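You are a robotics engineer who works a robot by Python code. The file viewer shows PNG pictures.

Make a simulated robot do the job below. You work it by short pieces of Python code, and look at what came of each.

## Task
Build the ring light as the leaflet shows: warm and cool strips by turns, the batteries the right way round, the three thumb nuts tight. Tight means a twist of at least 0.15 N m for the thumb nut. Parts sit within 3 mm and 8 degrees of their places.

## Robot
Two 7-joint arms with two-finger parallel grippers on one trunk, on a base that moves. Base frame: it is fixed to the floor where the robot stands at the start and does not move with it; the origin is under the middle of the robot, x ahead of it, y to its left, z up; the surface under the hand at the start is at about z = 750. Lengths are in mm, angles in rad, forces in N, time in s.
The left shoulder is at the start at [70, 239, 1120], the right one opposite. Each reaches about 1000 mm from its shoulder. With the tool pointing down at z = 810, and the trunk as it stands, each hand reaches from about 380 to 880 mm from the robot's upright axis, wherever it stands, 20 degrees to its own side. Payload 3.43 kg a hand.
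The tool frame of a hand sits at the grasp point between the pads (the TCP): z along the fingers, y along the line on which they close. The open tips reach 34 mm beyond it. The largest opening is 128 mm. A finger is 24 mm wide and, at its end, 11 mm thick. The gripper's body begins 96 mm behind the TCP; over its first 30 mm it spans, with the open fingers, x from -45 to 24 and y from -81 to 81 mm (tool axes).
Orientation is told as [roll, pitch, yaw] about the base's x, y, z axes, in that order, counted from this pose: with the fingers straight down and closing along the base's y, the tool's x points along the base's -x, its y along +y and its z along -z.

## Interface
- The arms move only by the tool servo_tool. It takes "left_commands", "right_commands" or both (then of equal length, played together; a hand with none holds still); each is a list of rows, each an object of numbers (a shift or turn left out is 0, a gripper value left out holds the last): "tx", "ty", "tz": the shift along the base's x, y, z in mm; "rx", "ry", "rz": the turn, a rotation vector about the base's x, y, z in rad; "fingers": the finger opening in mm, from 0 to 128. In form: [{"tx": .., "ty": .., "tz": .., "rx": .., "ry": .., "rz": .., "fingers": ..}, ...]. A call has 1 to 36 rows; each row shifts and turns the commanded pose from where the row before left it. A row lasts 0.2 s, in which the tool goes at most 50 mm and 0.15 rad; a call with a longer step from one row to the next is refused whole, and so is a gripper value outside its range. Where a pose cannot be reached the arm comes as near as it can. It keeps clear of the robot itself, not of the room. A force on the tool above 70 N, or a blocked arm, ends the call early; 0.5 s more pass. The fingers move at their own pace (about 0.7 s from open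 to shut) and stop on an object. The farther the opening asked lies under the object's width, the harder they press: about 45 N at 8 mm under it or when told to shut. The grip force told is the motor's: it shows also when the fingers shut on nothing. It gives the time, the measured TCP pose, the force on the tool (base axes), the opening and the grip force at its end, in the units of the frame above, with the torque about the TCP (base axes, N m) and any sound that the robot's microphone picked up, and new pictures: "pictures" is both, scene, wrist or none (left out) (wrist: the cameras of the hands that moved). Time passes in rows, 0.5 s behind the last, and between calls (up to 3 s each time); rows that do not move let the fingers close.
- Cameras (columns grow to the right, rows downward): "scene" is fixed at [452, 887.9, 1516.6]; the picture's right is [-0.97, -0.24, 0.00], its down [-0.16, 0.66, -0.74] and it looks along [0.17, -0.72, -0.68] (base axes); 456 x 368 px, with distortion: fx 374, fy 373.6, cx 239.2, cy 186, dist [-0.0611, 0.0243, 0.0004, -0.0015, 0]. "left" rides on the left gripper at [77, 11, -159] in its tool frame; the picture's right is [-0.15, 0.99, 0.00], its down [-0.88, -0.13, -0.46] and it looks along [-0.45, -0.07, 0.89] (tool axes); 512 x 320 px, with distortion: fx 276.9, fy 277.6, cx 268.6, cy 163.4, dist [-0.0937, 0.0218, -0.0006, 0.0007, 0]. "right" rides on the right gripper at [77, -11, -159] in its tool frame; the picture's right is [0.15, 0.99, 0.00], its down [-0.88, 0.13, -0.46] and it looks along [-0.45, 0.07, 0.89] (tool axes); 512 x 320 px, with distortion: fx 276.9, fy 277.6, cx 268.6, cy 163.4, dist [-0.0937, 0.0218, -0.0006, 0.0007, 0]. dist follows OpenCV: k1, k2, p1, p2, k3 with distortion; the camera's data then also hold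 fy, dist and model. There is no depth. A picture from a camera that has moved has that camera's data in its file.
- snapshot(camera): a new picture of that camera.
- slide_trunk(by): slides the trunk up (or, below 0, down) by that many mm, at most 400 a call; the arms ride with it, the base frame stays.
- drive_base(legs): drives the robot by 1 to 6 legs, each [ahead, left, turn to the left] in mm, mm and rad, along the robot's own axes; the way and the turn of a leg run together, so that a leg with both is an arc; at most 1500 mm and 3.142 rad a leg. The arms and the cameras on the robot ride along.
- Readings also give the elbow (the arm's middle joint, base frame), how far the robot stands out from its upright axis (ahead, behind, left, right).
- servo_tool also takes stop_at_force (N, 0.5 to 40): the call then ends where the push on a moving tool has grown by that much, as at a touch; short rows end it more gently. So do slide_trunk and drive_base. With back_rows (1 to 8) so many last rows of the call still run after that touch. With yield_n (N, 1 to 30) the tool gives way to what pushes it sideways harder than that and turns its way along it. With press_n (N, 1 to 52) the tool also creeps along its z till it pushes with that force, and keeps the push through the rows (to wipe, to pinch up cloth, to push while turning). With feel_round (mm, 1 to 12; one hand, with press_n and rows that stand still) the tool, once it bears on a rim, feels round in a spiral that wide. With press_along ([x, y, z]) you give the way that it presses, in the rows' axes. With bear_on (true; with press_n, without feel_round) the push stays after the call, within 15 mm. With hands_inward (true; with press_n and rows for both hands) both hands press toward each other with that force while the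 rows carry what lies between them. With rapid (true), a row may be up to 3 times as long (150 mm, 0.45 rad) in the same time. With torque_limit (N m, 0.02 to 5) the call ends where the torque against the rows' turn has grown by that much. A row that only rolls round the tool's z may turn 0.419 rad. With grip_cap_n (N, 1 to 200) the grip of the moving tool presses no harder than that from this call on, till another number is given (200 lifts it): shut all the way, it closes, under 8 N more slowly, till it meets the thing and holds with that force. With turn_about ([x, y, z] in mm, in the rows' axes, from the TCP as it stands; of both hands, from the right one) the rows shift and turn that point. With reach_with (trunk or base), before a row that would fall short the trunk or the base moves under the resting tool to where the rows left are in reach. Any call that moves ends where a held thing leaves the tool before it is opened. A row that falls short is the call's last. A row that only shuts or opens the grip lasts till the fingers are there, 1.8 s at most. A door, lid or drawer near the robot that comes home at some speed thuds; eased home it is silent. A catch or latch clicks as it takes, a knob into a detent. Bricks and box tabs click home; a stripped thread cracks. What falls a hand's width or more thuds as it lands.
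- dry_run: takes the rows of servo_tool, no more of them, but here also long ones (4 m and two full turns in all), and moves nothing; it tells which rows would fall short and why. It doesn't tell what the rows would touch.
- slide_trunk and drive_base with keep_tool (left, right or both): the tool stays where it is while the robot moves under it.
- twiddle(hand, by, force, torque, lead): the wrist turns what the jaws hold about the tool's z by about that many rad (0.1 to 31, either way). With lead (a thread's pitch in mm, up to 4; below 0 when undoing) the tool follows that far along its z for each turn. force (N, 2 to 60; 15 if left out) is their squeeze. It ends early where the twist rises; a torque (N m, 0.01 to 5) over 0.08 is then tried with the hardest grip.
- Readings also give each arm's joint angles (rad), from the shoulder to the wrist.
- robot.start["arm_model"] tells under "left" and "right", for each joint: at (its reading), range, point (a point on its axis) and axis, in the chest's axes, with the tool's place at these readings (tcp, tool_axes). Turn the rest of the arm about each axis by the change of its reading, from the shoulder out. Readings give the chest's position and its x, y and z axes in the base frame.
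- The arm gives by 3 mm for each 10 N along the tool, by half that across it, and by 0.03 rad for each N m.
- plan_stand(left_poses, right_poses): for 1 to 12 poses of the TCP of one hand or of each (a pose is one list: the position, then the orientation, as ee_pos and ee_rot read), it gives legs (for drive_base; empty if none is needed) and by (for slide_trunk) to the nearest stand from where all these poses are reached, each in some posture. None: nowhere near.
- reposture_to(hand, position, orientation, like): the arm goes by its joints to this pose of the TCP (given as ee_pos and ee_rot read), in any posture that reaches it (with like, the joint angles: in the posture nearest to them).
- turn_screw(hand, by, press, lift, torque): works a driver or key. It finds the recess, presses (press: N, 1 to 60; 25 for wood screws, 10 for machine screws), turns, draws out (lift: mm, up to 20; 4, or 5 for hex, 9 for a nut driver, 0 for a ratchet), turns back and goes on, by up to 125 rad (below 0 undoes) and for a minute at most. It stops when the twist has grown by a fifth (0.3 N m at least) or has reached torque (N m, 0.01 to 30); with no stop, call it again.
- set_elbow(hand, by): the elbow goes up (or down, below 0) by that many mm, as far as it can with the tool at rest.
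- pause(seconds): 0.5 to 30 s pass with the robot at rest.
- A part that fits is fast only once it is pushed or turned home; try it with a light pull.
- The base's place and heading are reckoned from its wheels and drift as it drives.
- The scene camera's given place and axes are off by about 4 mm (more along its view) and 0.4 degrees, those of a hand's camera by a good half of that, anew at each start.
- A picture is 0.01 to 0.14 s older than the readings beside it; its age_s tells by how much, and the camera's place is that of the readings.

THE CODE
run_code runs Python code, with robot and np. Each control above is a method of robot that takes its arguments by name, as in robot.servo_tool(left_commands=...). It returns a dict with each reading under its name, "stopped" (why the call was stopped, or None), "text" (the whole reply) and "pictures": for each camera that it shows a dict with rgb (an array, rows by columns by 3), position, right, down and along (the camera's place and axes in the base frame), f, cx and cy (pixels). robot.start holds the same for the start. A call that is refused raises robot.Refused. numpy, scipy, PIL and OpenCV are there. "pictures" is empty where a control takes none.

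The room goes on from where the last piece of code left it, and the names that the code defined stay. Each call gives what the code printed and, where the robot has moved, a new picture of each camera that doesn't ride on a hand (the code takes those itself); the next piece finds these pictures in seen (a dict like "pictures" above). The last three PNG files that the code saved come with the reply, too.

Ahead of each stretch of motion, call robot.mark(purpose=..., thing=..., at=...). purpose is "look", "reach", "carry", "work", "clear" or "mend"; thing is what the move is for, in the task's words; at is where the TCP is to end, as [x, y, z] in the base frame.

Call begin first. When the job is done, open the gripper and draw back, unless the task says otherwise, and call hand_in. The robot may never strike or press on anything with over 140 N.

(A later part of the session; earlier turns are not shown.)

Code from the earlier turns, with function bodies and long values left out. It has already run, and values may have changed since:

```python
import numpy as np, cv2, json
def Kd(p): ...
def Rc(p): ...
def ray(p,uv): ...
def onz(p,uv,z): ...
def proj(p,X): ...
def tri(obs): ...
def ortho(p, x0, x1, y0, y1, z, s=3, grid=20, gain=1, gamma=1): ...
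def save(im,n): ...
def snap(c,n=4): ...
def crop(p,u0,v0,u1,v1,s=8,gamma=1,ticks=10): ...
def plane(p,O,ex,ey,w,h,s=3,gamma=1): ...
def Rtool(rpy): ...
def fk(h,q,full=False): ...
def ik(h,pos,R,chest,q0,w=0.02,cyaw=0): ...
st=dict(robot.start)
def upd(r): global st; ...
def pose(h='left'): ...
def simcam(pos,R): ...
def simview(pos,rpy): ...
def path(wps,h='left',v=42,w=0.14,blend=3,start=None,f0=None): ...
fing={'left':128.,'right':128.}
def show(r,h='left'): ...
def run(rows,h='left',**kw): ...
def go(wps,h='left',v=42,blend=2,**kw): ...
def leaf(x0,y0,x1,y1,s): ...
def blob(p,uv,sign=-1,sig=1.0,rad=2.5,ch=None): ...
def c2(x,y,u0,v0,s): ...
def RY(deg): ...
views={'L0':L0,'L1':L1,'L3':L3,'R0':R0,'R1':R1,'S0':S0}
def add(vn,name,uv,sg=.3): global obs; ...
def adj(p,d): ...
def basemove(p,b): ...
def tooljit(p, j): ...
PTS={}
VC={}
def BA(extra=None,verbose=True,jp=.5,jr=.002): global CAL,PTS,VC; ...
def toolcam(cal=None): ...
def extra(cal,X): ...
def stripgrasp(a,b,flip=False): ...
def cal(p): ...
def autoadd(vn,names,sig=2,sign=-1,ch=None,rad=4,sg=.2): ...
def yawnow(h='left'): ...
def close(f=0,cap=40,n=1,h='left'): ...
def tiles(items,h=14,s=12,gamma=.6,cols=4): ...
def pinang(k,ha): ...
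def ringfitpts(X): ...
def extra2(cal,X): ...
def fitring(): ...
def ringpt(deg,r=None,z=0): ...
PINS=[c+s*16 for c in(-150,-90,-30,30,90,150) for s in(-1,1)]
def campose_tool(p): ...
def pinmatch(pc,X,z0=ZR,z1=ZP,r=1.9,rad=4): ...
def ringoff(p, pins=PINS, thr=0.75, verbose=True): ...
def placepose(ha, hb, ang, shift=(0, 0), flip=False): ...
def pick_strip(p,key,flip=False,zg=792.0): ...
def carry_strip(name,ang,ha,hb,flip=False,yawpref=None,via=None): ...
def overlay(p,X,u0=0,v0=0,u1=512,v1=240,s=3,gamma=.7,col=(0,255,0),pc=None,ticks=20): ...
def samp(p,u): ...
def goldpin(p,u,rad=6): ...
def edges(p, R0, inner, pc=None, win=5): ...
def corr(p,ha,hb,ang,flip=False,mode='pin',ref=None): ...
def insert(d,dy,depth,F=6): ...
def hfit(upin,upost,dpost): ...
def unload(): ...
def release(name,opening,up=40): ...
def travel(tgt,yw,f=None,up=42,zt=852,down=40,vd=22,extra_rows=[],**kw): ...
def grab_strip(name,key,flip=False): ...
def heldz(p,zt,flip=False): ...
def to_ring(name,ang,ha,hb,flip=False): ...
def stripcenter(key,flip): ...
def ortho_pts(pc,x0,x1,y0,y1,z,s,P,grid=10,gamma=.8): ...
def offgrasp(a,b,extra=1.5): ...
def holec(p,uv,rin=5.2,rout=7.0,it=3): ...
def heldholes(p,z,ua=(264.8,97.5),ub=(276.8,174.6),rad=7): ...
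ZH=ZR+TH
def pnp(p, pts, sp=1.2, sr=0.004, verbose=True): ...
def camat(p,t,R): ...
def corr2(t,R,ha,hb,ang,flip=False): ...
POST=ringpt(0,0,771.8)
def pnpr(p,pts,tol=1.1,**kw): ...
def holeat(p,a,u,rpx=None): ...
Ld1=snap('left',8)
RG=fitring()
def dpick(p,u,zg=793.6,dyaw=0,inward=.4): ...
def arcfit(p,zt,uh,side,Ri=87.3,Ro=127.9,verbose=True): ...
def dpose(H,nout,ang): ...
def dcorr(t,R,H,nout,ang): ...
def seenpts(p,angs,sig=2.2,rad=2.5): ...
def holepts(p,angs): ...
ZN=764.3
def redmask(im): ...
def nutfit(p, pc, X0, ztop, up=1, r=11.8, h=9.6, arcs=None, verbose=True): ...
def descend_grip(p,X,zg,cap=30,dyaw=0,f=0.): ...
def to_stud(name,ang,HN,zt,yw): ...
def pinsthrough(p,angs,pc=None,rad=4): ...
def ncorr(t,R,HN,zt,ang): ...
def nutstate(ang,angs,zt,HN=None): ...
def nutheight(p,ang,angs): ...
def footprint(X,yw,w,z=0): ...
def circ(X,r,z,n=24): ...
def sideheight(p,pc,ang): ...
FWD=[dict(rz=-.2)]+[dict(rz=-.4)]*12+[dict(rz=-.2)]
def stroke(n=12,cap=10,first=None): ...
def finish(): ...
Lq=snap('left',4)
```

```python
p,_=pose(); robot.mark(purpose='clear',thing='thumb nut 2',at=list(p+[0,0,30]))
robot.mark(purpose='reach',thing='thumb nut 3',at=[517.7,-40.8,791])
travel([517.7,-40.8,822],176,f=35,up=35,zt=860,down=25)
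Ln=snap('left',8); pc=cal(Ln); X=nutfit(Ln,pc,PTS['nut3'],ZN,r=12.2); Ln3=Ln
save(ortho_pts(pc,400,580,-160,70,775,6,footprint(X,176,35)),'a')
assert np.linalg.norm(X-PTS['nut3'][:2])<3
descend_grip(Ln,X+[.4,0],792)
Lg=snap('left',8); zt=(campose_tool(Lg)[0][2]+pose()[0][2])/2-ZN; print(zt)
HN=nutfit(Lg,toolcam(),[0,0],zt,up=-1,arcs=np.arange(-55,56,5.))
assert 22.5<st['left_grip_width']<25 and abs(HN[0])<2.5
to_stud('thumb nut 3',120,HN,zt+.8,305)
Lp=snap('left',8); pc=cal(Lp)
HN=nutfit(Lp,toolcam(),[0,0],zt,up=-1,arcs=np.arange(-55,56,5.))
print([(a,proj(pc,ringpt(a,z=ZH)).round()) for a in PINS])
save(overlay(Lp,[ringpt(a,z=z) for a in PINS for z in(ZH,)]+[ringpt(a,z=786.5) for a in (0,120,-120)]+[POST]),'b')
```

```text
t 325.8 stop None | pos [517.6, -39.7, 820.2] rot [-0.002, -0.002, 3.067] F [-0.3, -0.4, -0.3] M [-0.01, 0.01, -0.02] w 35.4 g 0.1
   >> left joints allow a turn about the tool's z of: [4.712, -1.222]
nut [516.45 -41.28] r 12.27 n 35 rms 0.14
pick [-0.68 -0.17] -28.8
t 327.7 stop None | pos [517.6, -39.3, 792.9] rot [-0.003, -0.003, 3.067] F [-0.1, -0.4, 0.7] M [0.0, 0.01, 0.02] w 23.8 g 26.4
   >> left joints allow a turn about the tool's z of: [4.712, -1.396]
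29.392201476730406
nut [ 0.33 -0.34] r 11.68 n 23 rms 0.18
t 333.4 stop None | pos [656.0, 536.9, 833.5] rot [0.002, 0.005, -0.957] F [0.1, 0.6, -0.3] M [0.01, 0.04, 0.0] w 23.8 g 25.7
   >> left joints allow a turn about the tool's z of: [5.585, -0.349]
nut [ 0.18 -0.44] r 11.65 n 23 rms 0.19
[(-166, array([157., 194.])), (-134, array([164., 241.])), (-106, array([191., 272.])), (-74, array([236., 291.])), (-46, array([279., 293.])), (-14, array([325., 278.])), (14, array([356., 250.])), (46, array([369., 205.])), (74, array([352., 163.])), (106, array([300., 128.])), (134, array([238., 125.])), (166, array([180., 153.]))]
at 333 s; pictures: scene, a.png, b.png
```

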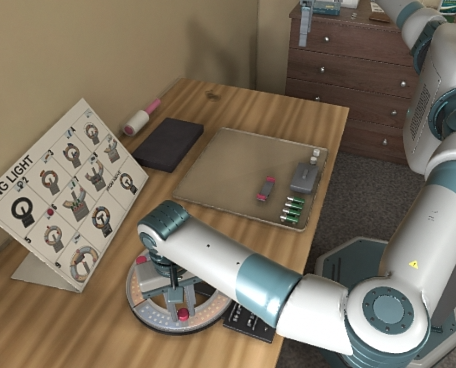

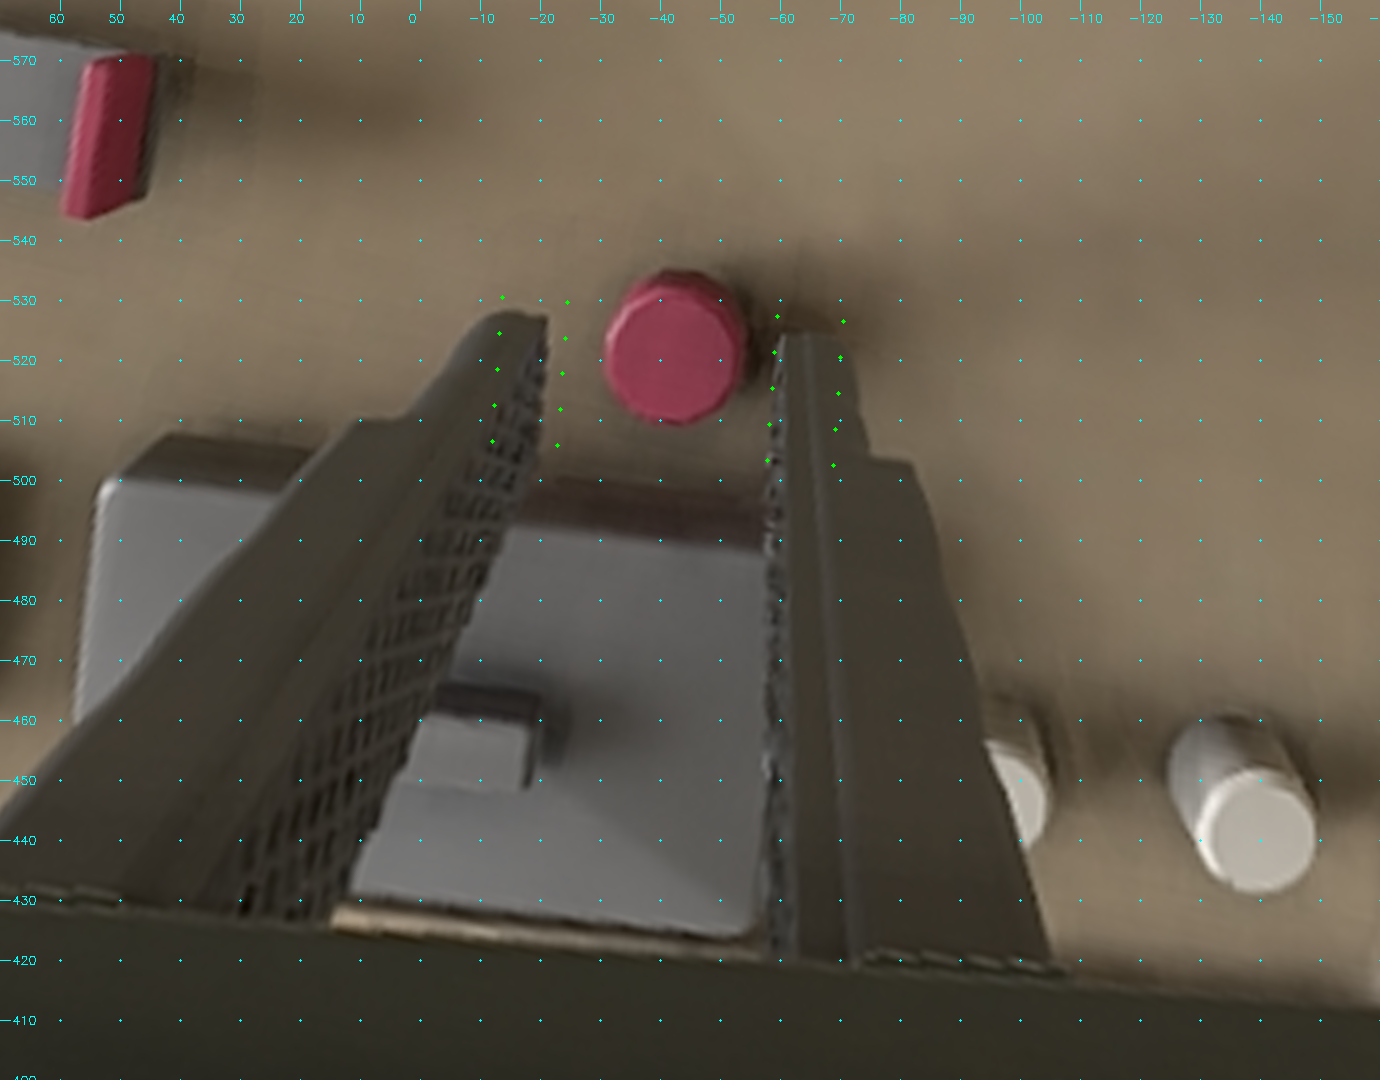

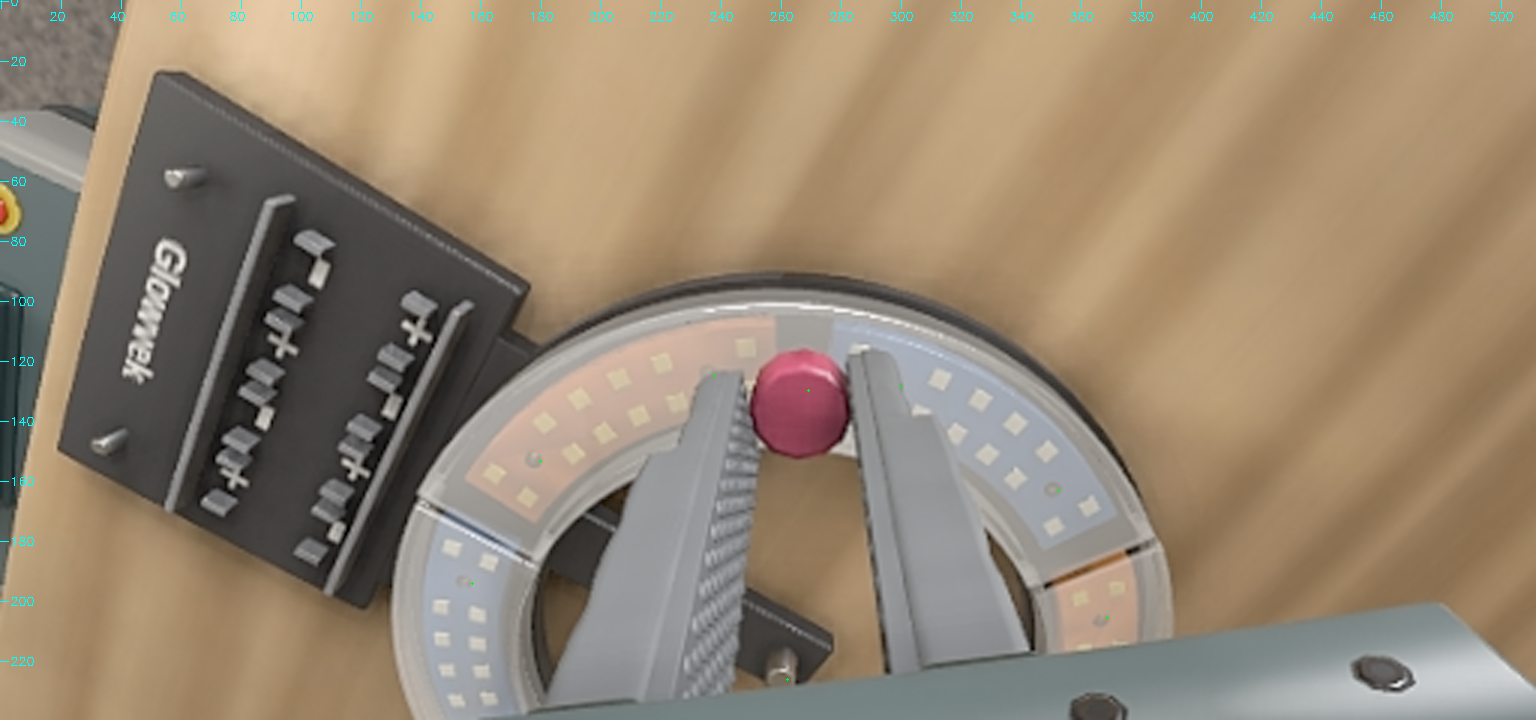

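```python
pts=pinsthrough(Lp,[-166,166,74,46]); t,R,e=pnpr(Lp,pts); d,zb,tilt=ncorr(t,R,HN,zt,120); Lbox1=camat(Lp,t,R)
assert e<1.2 and np.linalg.norm(d)<3.5
r=run([dict(tx=d[0],ty=d[1],tz=-1.5)]+[dict(tz=-2.2)]*8,stop_at_force=4)
Lq,t,R=nutstate(120,[-166,166,74,46],zt)
```

```text
pnp [ 1.86  0.31 -0.61] [ 0.0009 -0.0002  0.005 ] res [[0.4, 0.5], [-0.2, -0.5], [-0.2, 0.7], [0.3, -0.6]]
correction [0.04 0.69] nut bottom 794.5 tilt [0.0018 0.0032]
t 335.5 stop stopped in row 8 (left hand): the force on the tool changed by as much as was asked; the commanded pose now lies on the row's line, as far along as the tool got | pos [656.6, 535.2, 820.7] rot [0.0, 0.007, -0.959] F [-0.5, 1.3, 0.3] M [0.07, 0.03, -0.03] w 23.8 g 25.8
   >> left joints allow a turn about the tool's z of: [5.585, -0.349]
   >> stopped in row 8 (left hand): the force on the tool changed by as much as was asked; the commanded pose now lies on the row's line, as far along as the tool got
 drop [371.2 216.9] 2.3
pnp [1.76 0.19 0.62] [-0.0004 -0.0019  0.002 ] res [[0.4, 0.4], [-0.2, -0.5], [0.1, 0.1]]
nut [ 0.73 -0.21] r 11.8 n 23 rms 0.12
correction [-0.17  1.06] nut bottom 782.1 tilt [0.0013 0.0011]
at 336 s; pictures: scene
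```

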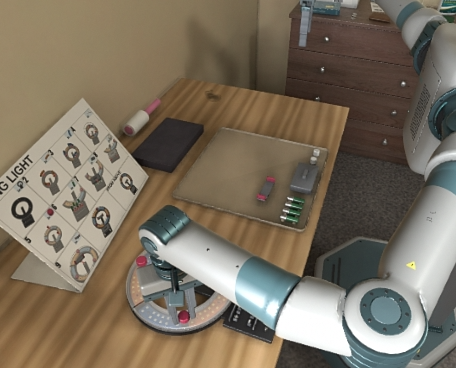

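```python
robot.mark(purpose='work',thing='thumb nut 3',at=[656,536,816])
r=run(FWD,press_n=5,torque_limit=.12)
assert not r['stopped']
for i in range(3):
    r=stroke(first=dict(tz=-1.) if i<2 and pose()[0][2]>817 else None)
    if r['stopped']: break
r=finish()
Lq=snap('left',6)
save(overlay(Lq,[ringpt(a,z=z) for a in PINS for z in(ZH,)]+[ringpt(a,z=786.5) for a in (0,120,-120)]+[POST]),'b')
```

```text
t 339.8 stop None | pos [655.9, 536.4, 820.0] rot [0.007, 0.0, 0.122] F [2.5, 3.9, 4.4] M [0.06, 0.02, 0.0] w 23.8 g 26.0
   >> left joints allow a turn about the tool's z of: [0.349, -5.585]
regrip None [655.1, 536.4, 817.8] [-0.2, 0.5, 0.7] 24.4 10.8
turned None [656.0, 535.9, 817.0] [0.008, 0.007, 0.118] [-0.5, 3.7, -0.8] [0.01, -0.06, 0.01] 348.5
regrip None [655.9, 536.1, 817.0] [0.6, 1.8, 0.1] 24.1 7.3
turned None [656.7, 535.9, 816.8] [0.007, 0.006, 0.123] [-1.0, 3.1, -0.5] [0.03, -0.01, 0.02] 356.5
regrip None [656.3, 535.6, 817.2] [0.4, 0.6, 0.5] 24.1 10.9
turned None [656.7, 536.3, 816.0] [0.008, 0.001, 0.121] [1.8, 3.5, -0.5] [0.08, -0.08, -0.01] 364.6
t 367.6 stop None | pos [657.0, 536.1, 816.7] rot [0.006, 0.002, -2.56] F [0.1, 0.1, 0.3] M [0.02, 0.02, -0.05] w 34.1 g 0.1
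   >> left joints allow a turn about the tool's z of: [3.84, -2.094]
t 393.2 stop the twist at the wrist rose to the torque asked for | pos [657.4, 537.6, 816.8] rot [-0.001, 0.004, 2.851] F [-0.9, 0.3, 0.1] M [0.0, 0.01, 0.02] w 37.4 g 0.0
   >> fingers rolled: 4.677
   >> strokes: 4
   >> stopped: the twist at the wrist rose to the torque asked for
at 393 s; pictures: scene, b.png
```

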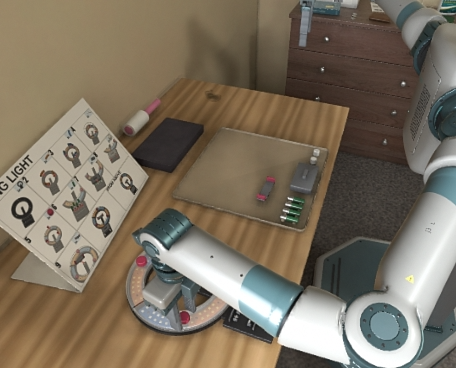

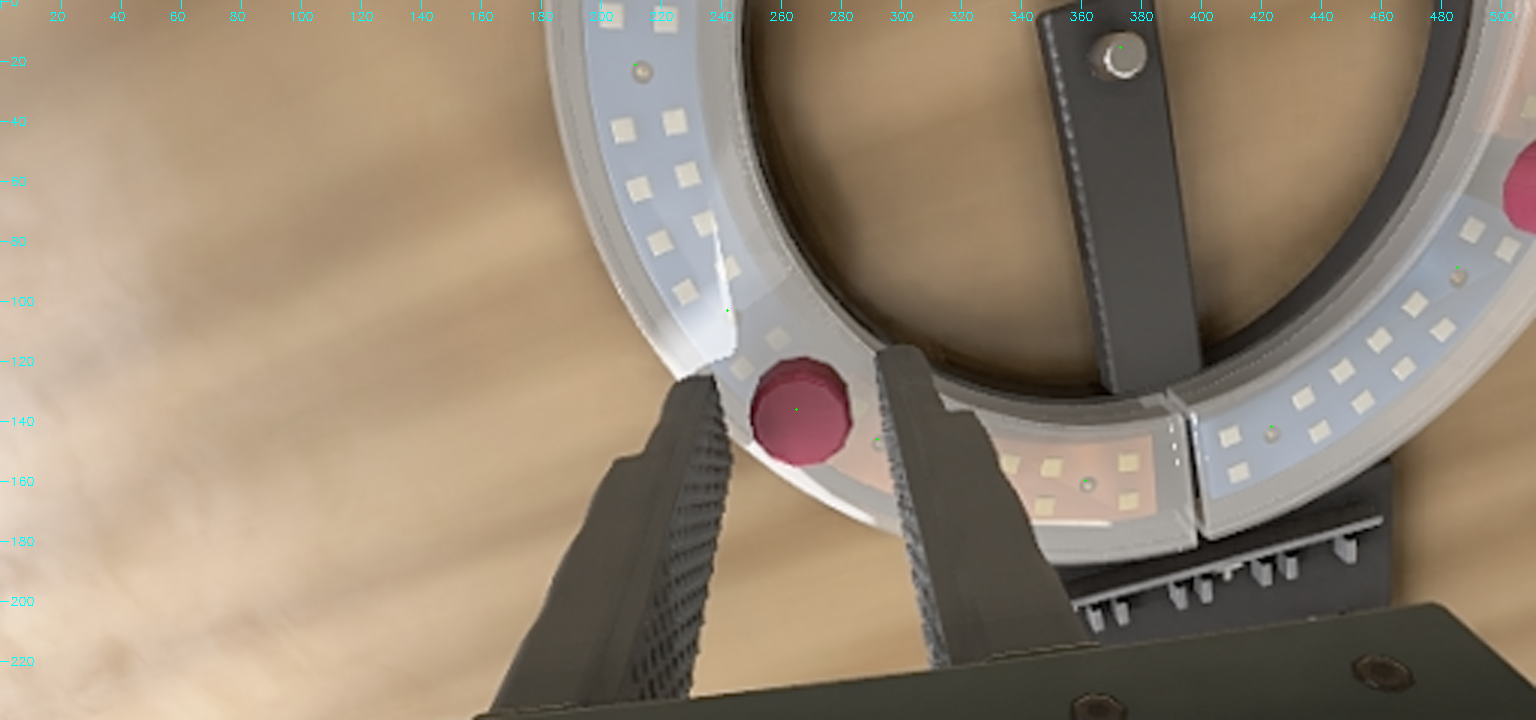

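```python
def L2W(a,b,z=0):
    c,s=np.cos(RG[2]),np.sin(RG[2]); a=np.asarray(a,float);b=np.asarray(b,float)
    return np.stack(np.broadcast_arrays(RG[0]+c*a-s*b,RG[1]+s*a+c*b,z),-1)
def W2L(X):
    c,s=np.cos(RG[2]),np.sin(RG[2]); d=np.asarray(X)[...,:2]-RG[:2]; return np.stack([c*d[...,0]+s*d[...,1],-s*d[...,0]+c*d[...,1]],-1)
def lortho(pc,a0,a1,b0,b1,z,s=6,grid=10,gamma=.7):
    A,B=np.meshgrid(a1-(np.arange(int((a1-a0)*s))+.5)/s,b1-(np.arange(int((b1-b0)*s))+.5)/s,indexing='ij')
    u=proj(pc,L2W(A,B,z)).astype(np.float32); im=cv2.remap(np.asarray(pc['rgb'],np.float32),u[...,0],u[...,1],cv2.INTER_CUBIC)
    im=(255*(np.clip(im,0,255)/255)**gamma).astype(np.uint8).copy()
    for a in np.arange(np.ceil(a0/grid)*grid,a1,grid):
        r=int((a1-a)*s); cv2.putText(im,str(int(a)),(2,r+4),0,.4,(0,255,255),1)
        for b in np.arange(np.ceil(b0/grid)*grid,b1,grid): cv2.circle(im,(int((b1-b)*s),r),1,(0,255,255),-1)
    for b in np.arange(np.ceil(b0/grid)*grid,b1,grid): cv2.putText(im,str(int(b)),(int((b1-b)*s)-10,12),0,.4,(0,255,255),1)
    return im
save(np.hstack([lortho(Lbox1,-245,-125,-72,72,762,5.5),lortho(VC['L1'],-245,-125,-72,72,762,5.5)]),'a')
save(crop(Lbox1,15,15,185,210,7,.7),'b')
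save(np.hstack([crop(Ld1,0,10,100,165,7,.7),crop(views['L16'],225,145,315,225,9,.7)[np.clip(np.arange(1085),0,719)]]),'c')
```

```text
at 393 s; pictures: a.png, b.png, c.png
```

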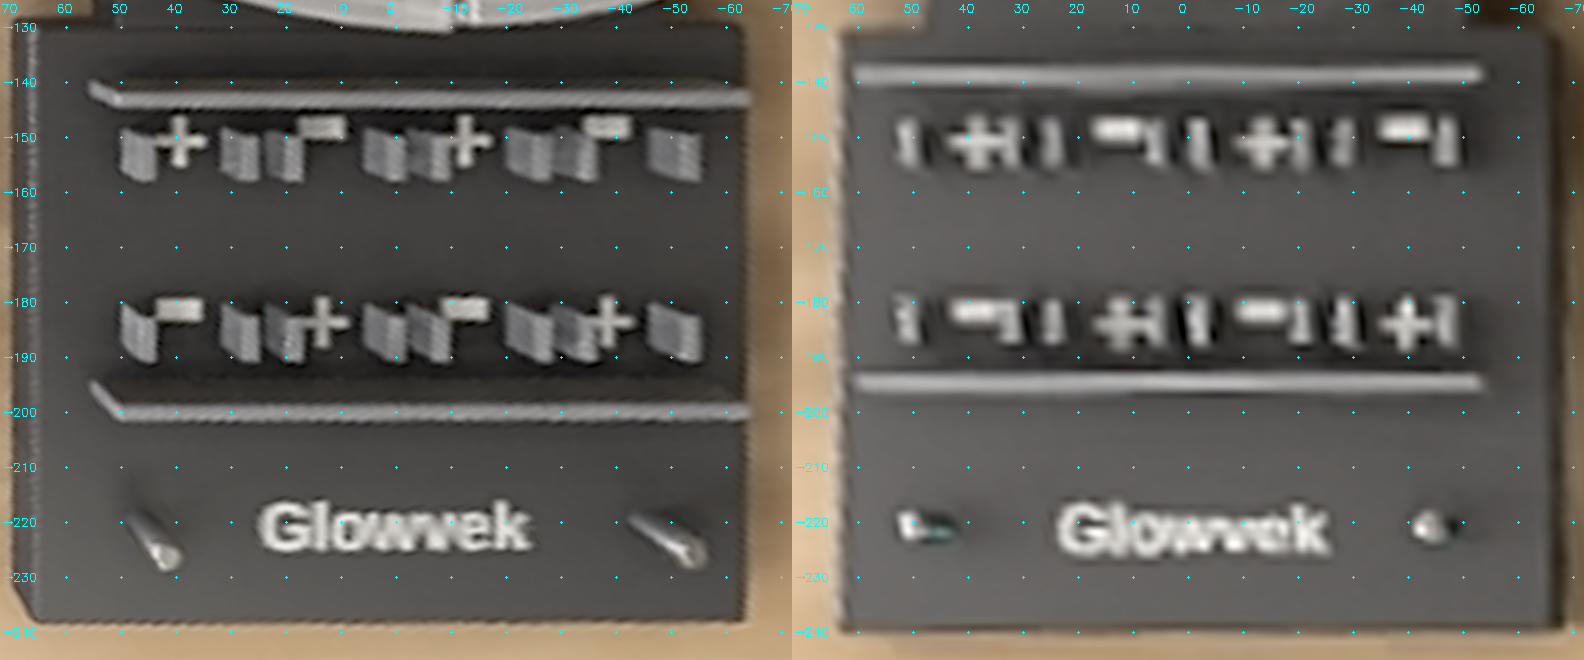

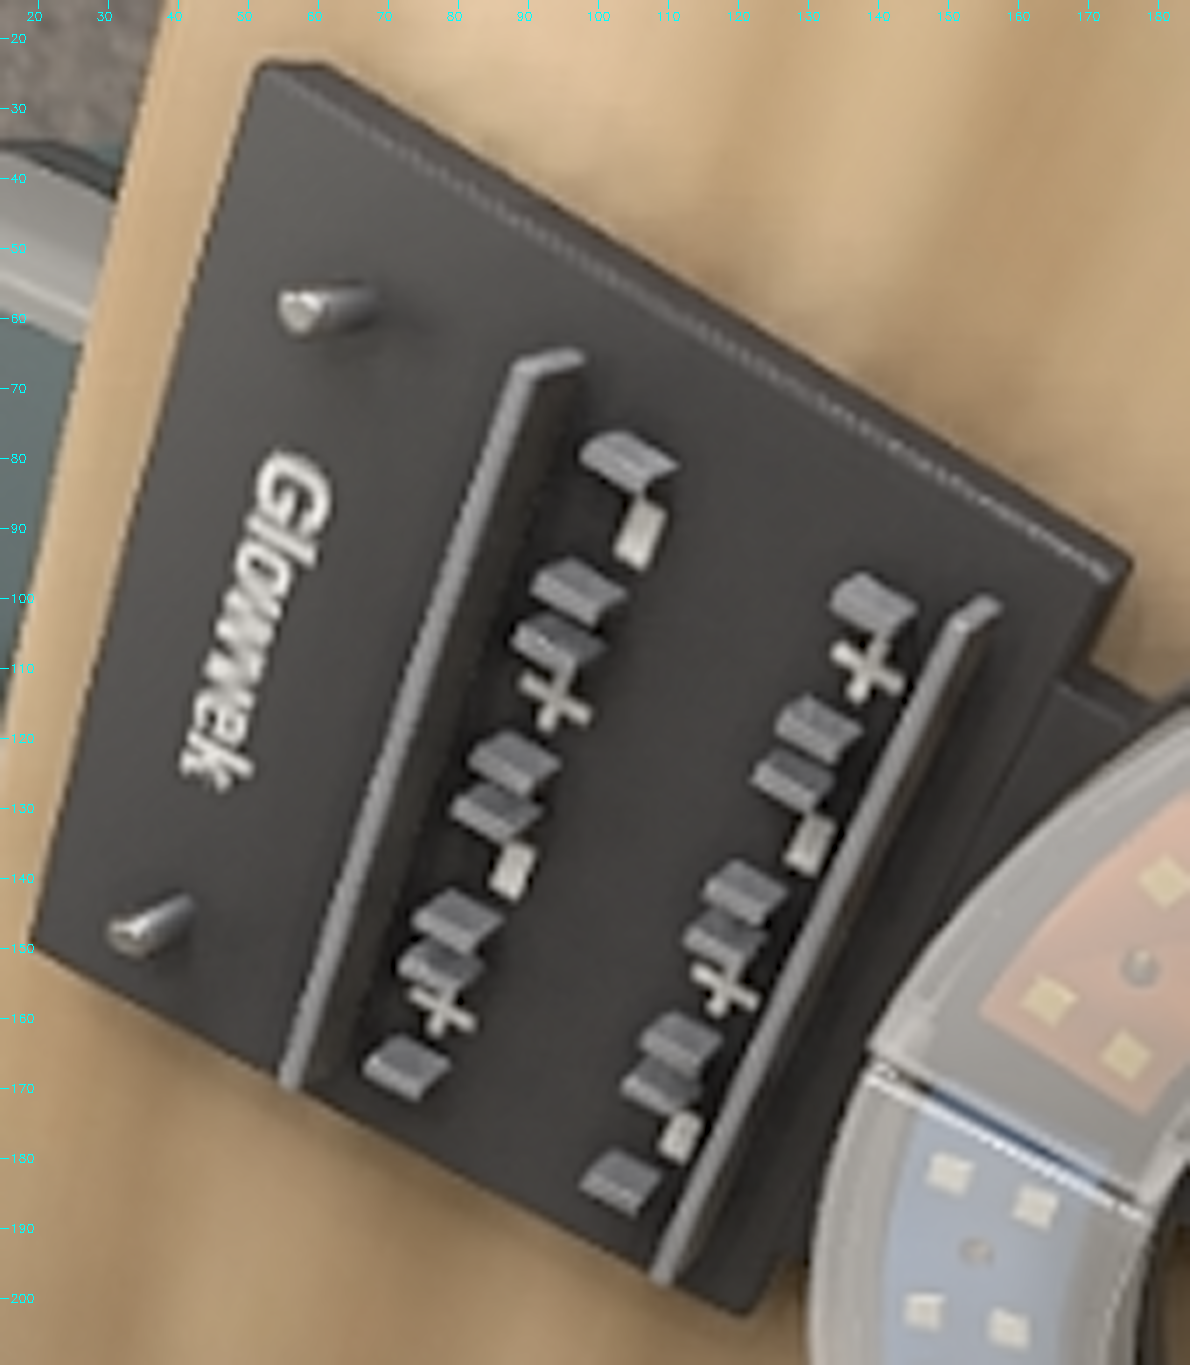

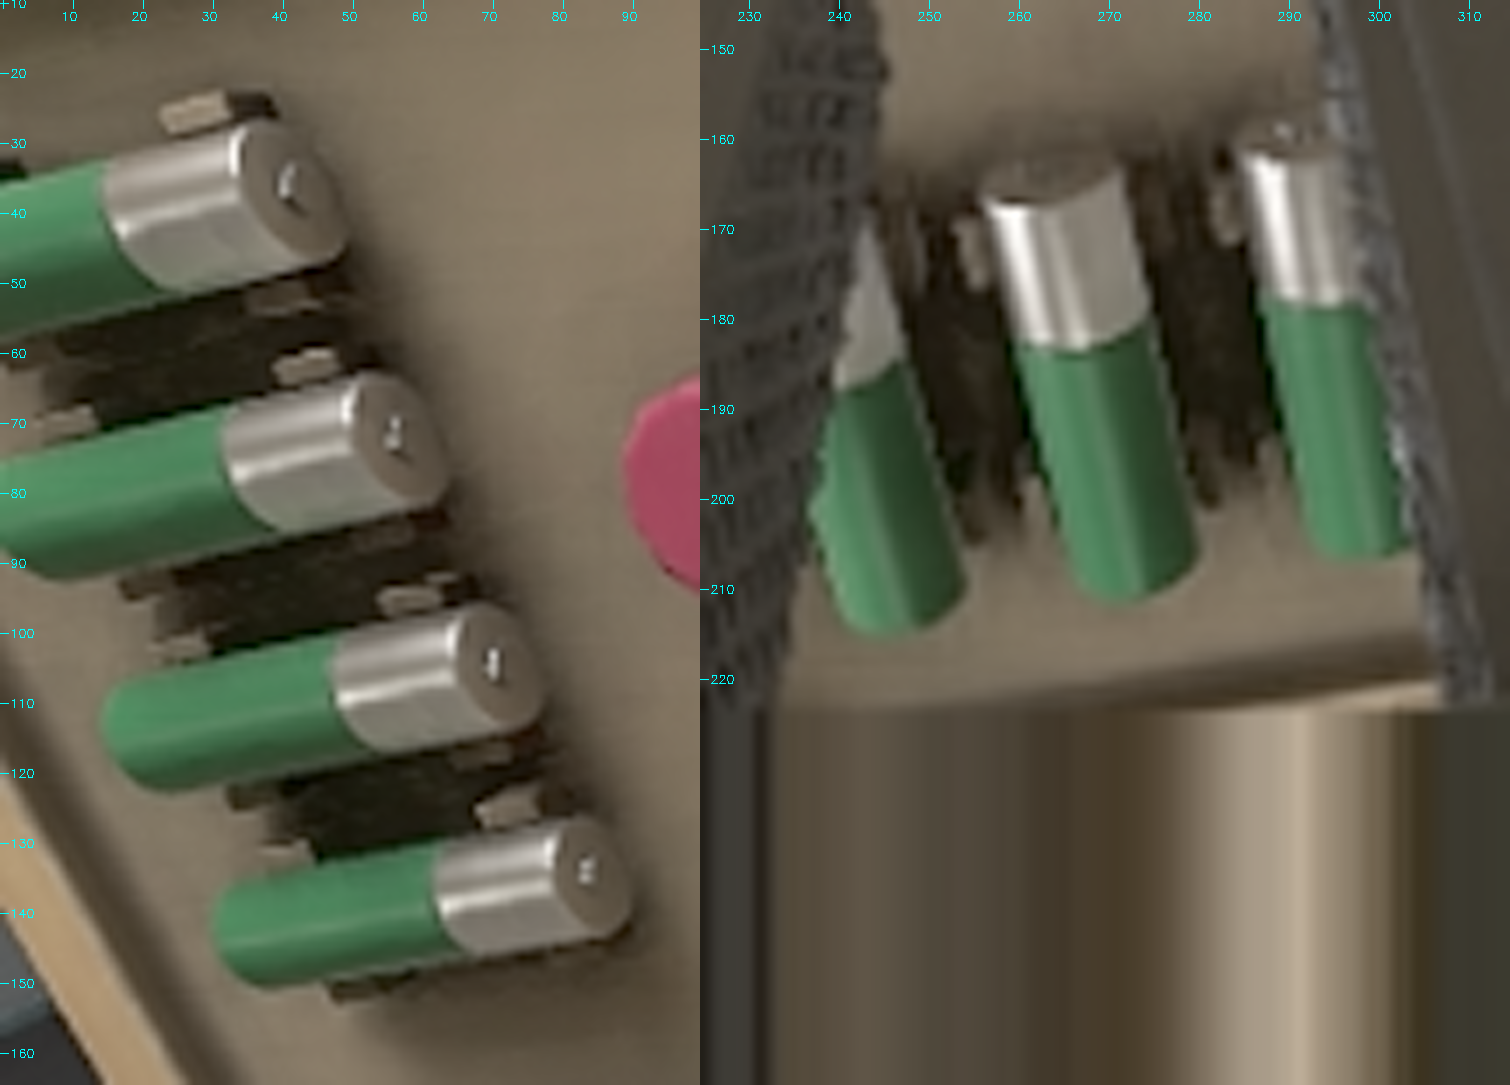

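```python
for nm,pc in [('box1',Lbox1),('L1',VC['L1'])]: print(nm,W2L(pc['position']).round(1),pc['position'][2])
save(np.vstack([np.hstack([lortho(Lbox1,-200,-135,-65,65,z,6,5) ,lortho(VC['L1'],-200,-135,-65,65,z,6,5)]) for z in(767,769,771)]),'a')
save(np.vstack([np.hstack([ortho(pc,445,515,80,195,z,6.8,10,gamma=.6) for pc in(VC['L13'],VC['L1'])]) for z in(757,760,763)]),'b')
print(VC['L13']['position'],VC['L1']['position'])
```

```text
box1 [-93.7 154.4] 990.4729189344409
L1 [-242.1 -157.5] 1189.5472263132865
[668.65665583 131.43723598 970.19927788] [ 438.73293531  310.55261286 1189.54722631]
at 393 s; pictures: a.png, b.png
```

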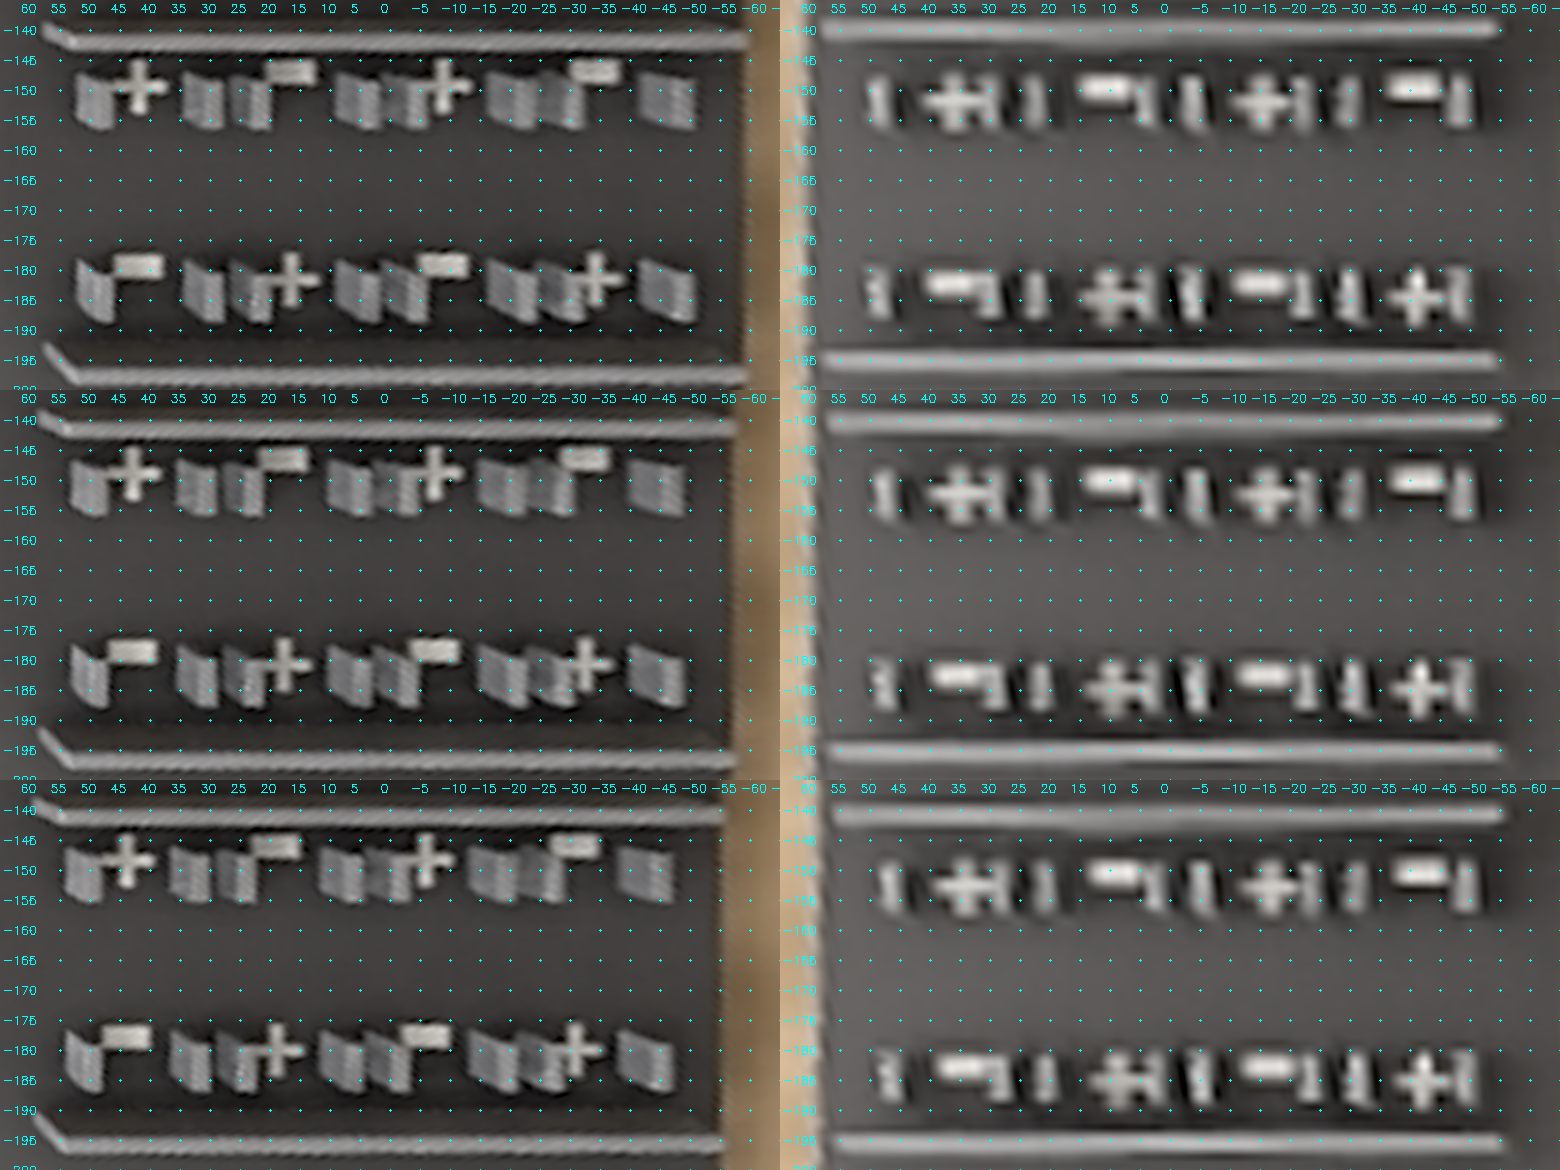

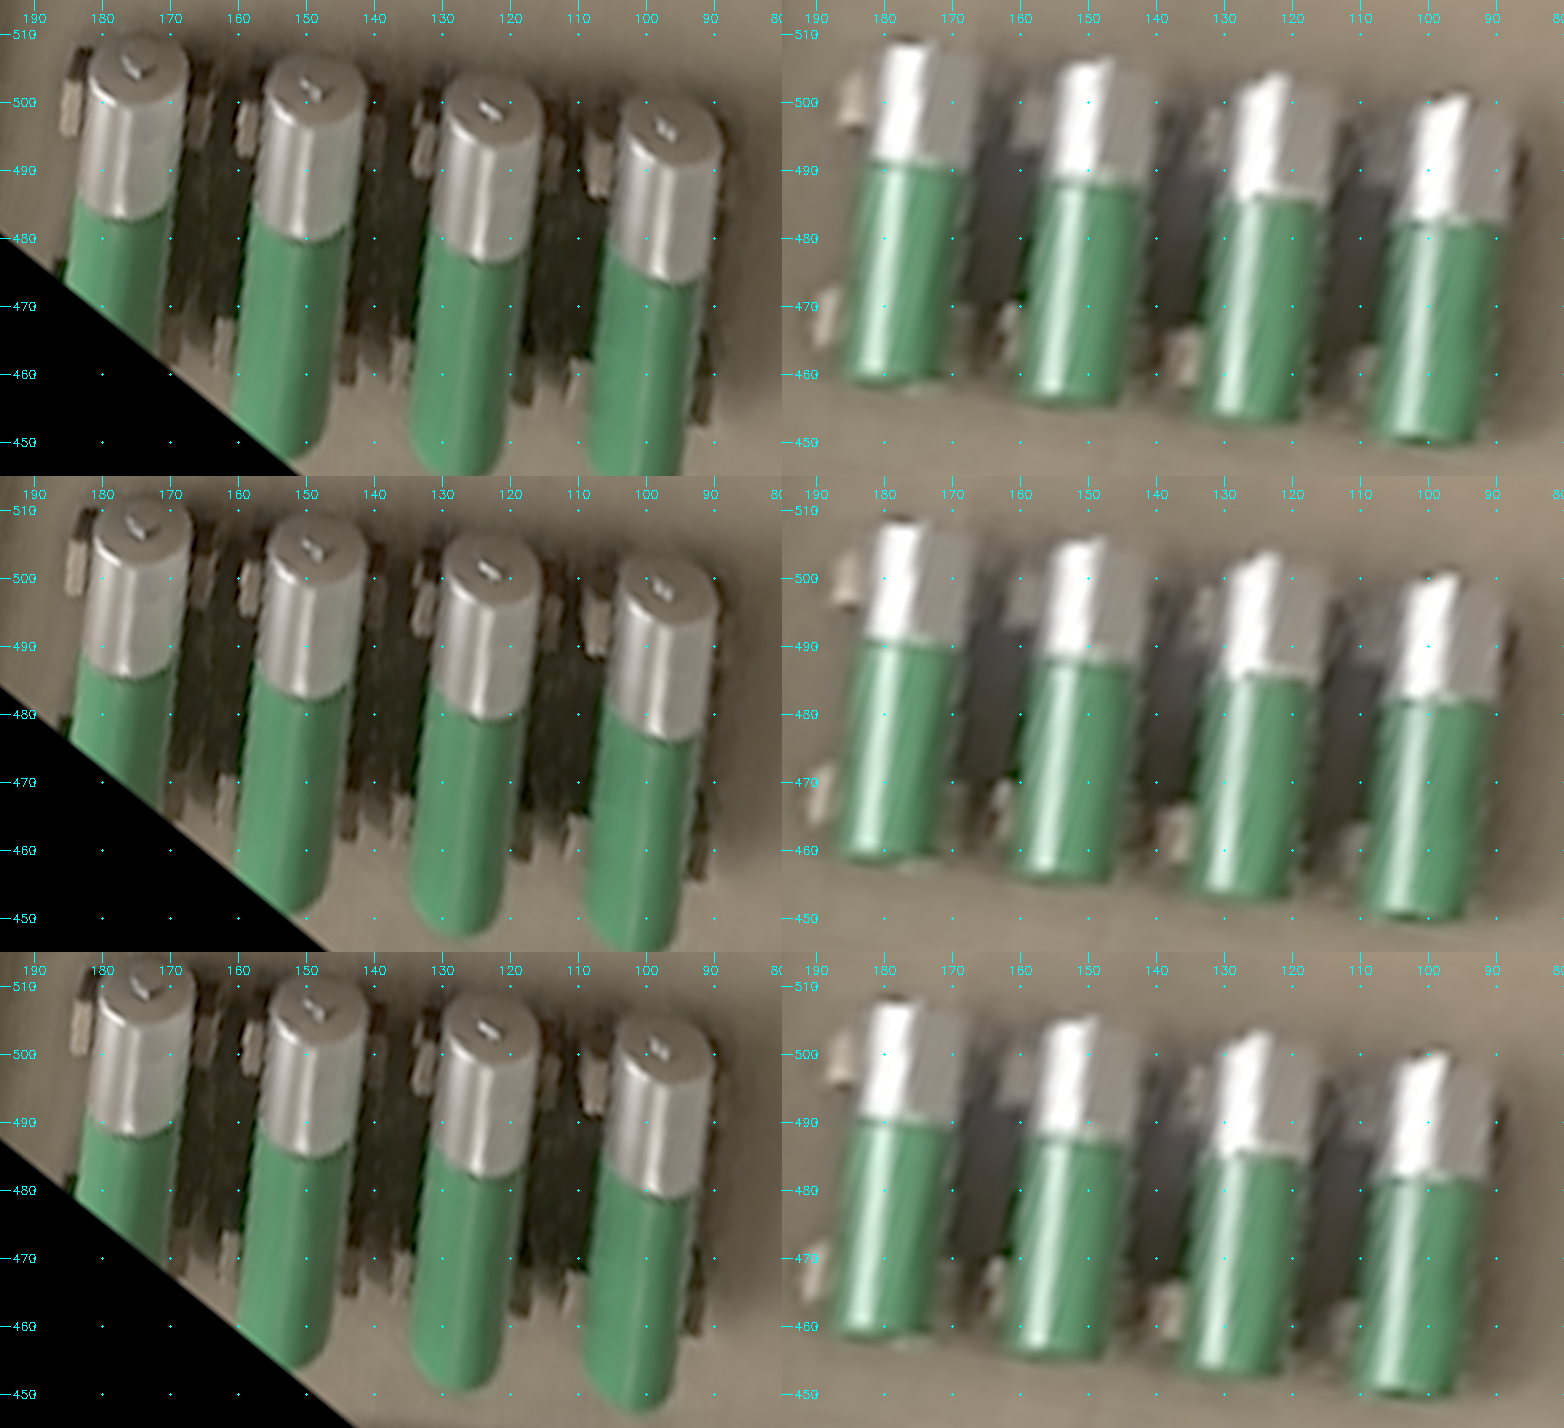

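```python
BAT=[np.array([483.5,177.2])+i*26*np.array([-np.sin(np.radians(5.8)),-np.cos(np.radians(5.8))]) for i in range(4)]
ZB=760.6
p,_=pose(); robot.mark(purpose='clear',thing='thumb nut 3',at=list(p+[0,0,30]))
g=BAT[0]+[.1,1.]
print(robot.dry_run(left_commands=[dict(tz=40.),dict(tx=g[0]-p[0],ty=g[1]-p[1],rz=np.radians(174.2-yawnow()%360)),dict(tz=-65.)])['text'])
robot.mark(purpose='reach',thing='battery 1',at=[*g,792.5])
travel([*g,807],174.2,f=17.8,up=35,zt=850,down=25)
Lb=snap('left',8); print(st['left_joint angles'])
save(crop(Lb,200,80,400,200,7,.75),'a')
save(ortho(cal(Lb),440,530,75,215,ZB,10,10,gamma=.7),'b')
```

```text
every row is in reach
t 397.3 stop None | pos [482.6, 177.7, 807.6] rot [-0.003, 0.003, 3.043] F [0.6, 0.2, -0.6] M [-0.01, -0.03, 0.01] w 17.9 g 0.1
   >> left joints allow a turn about the tool's z of: [4.538, -1.571]
[1.148, 0.763, -1.339, 2.428, -1.827, 1.754, 1.51]
at 397 s; pictures: scene, a.png, b.png
```

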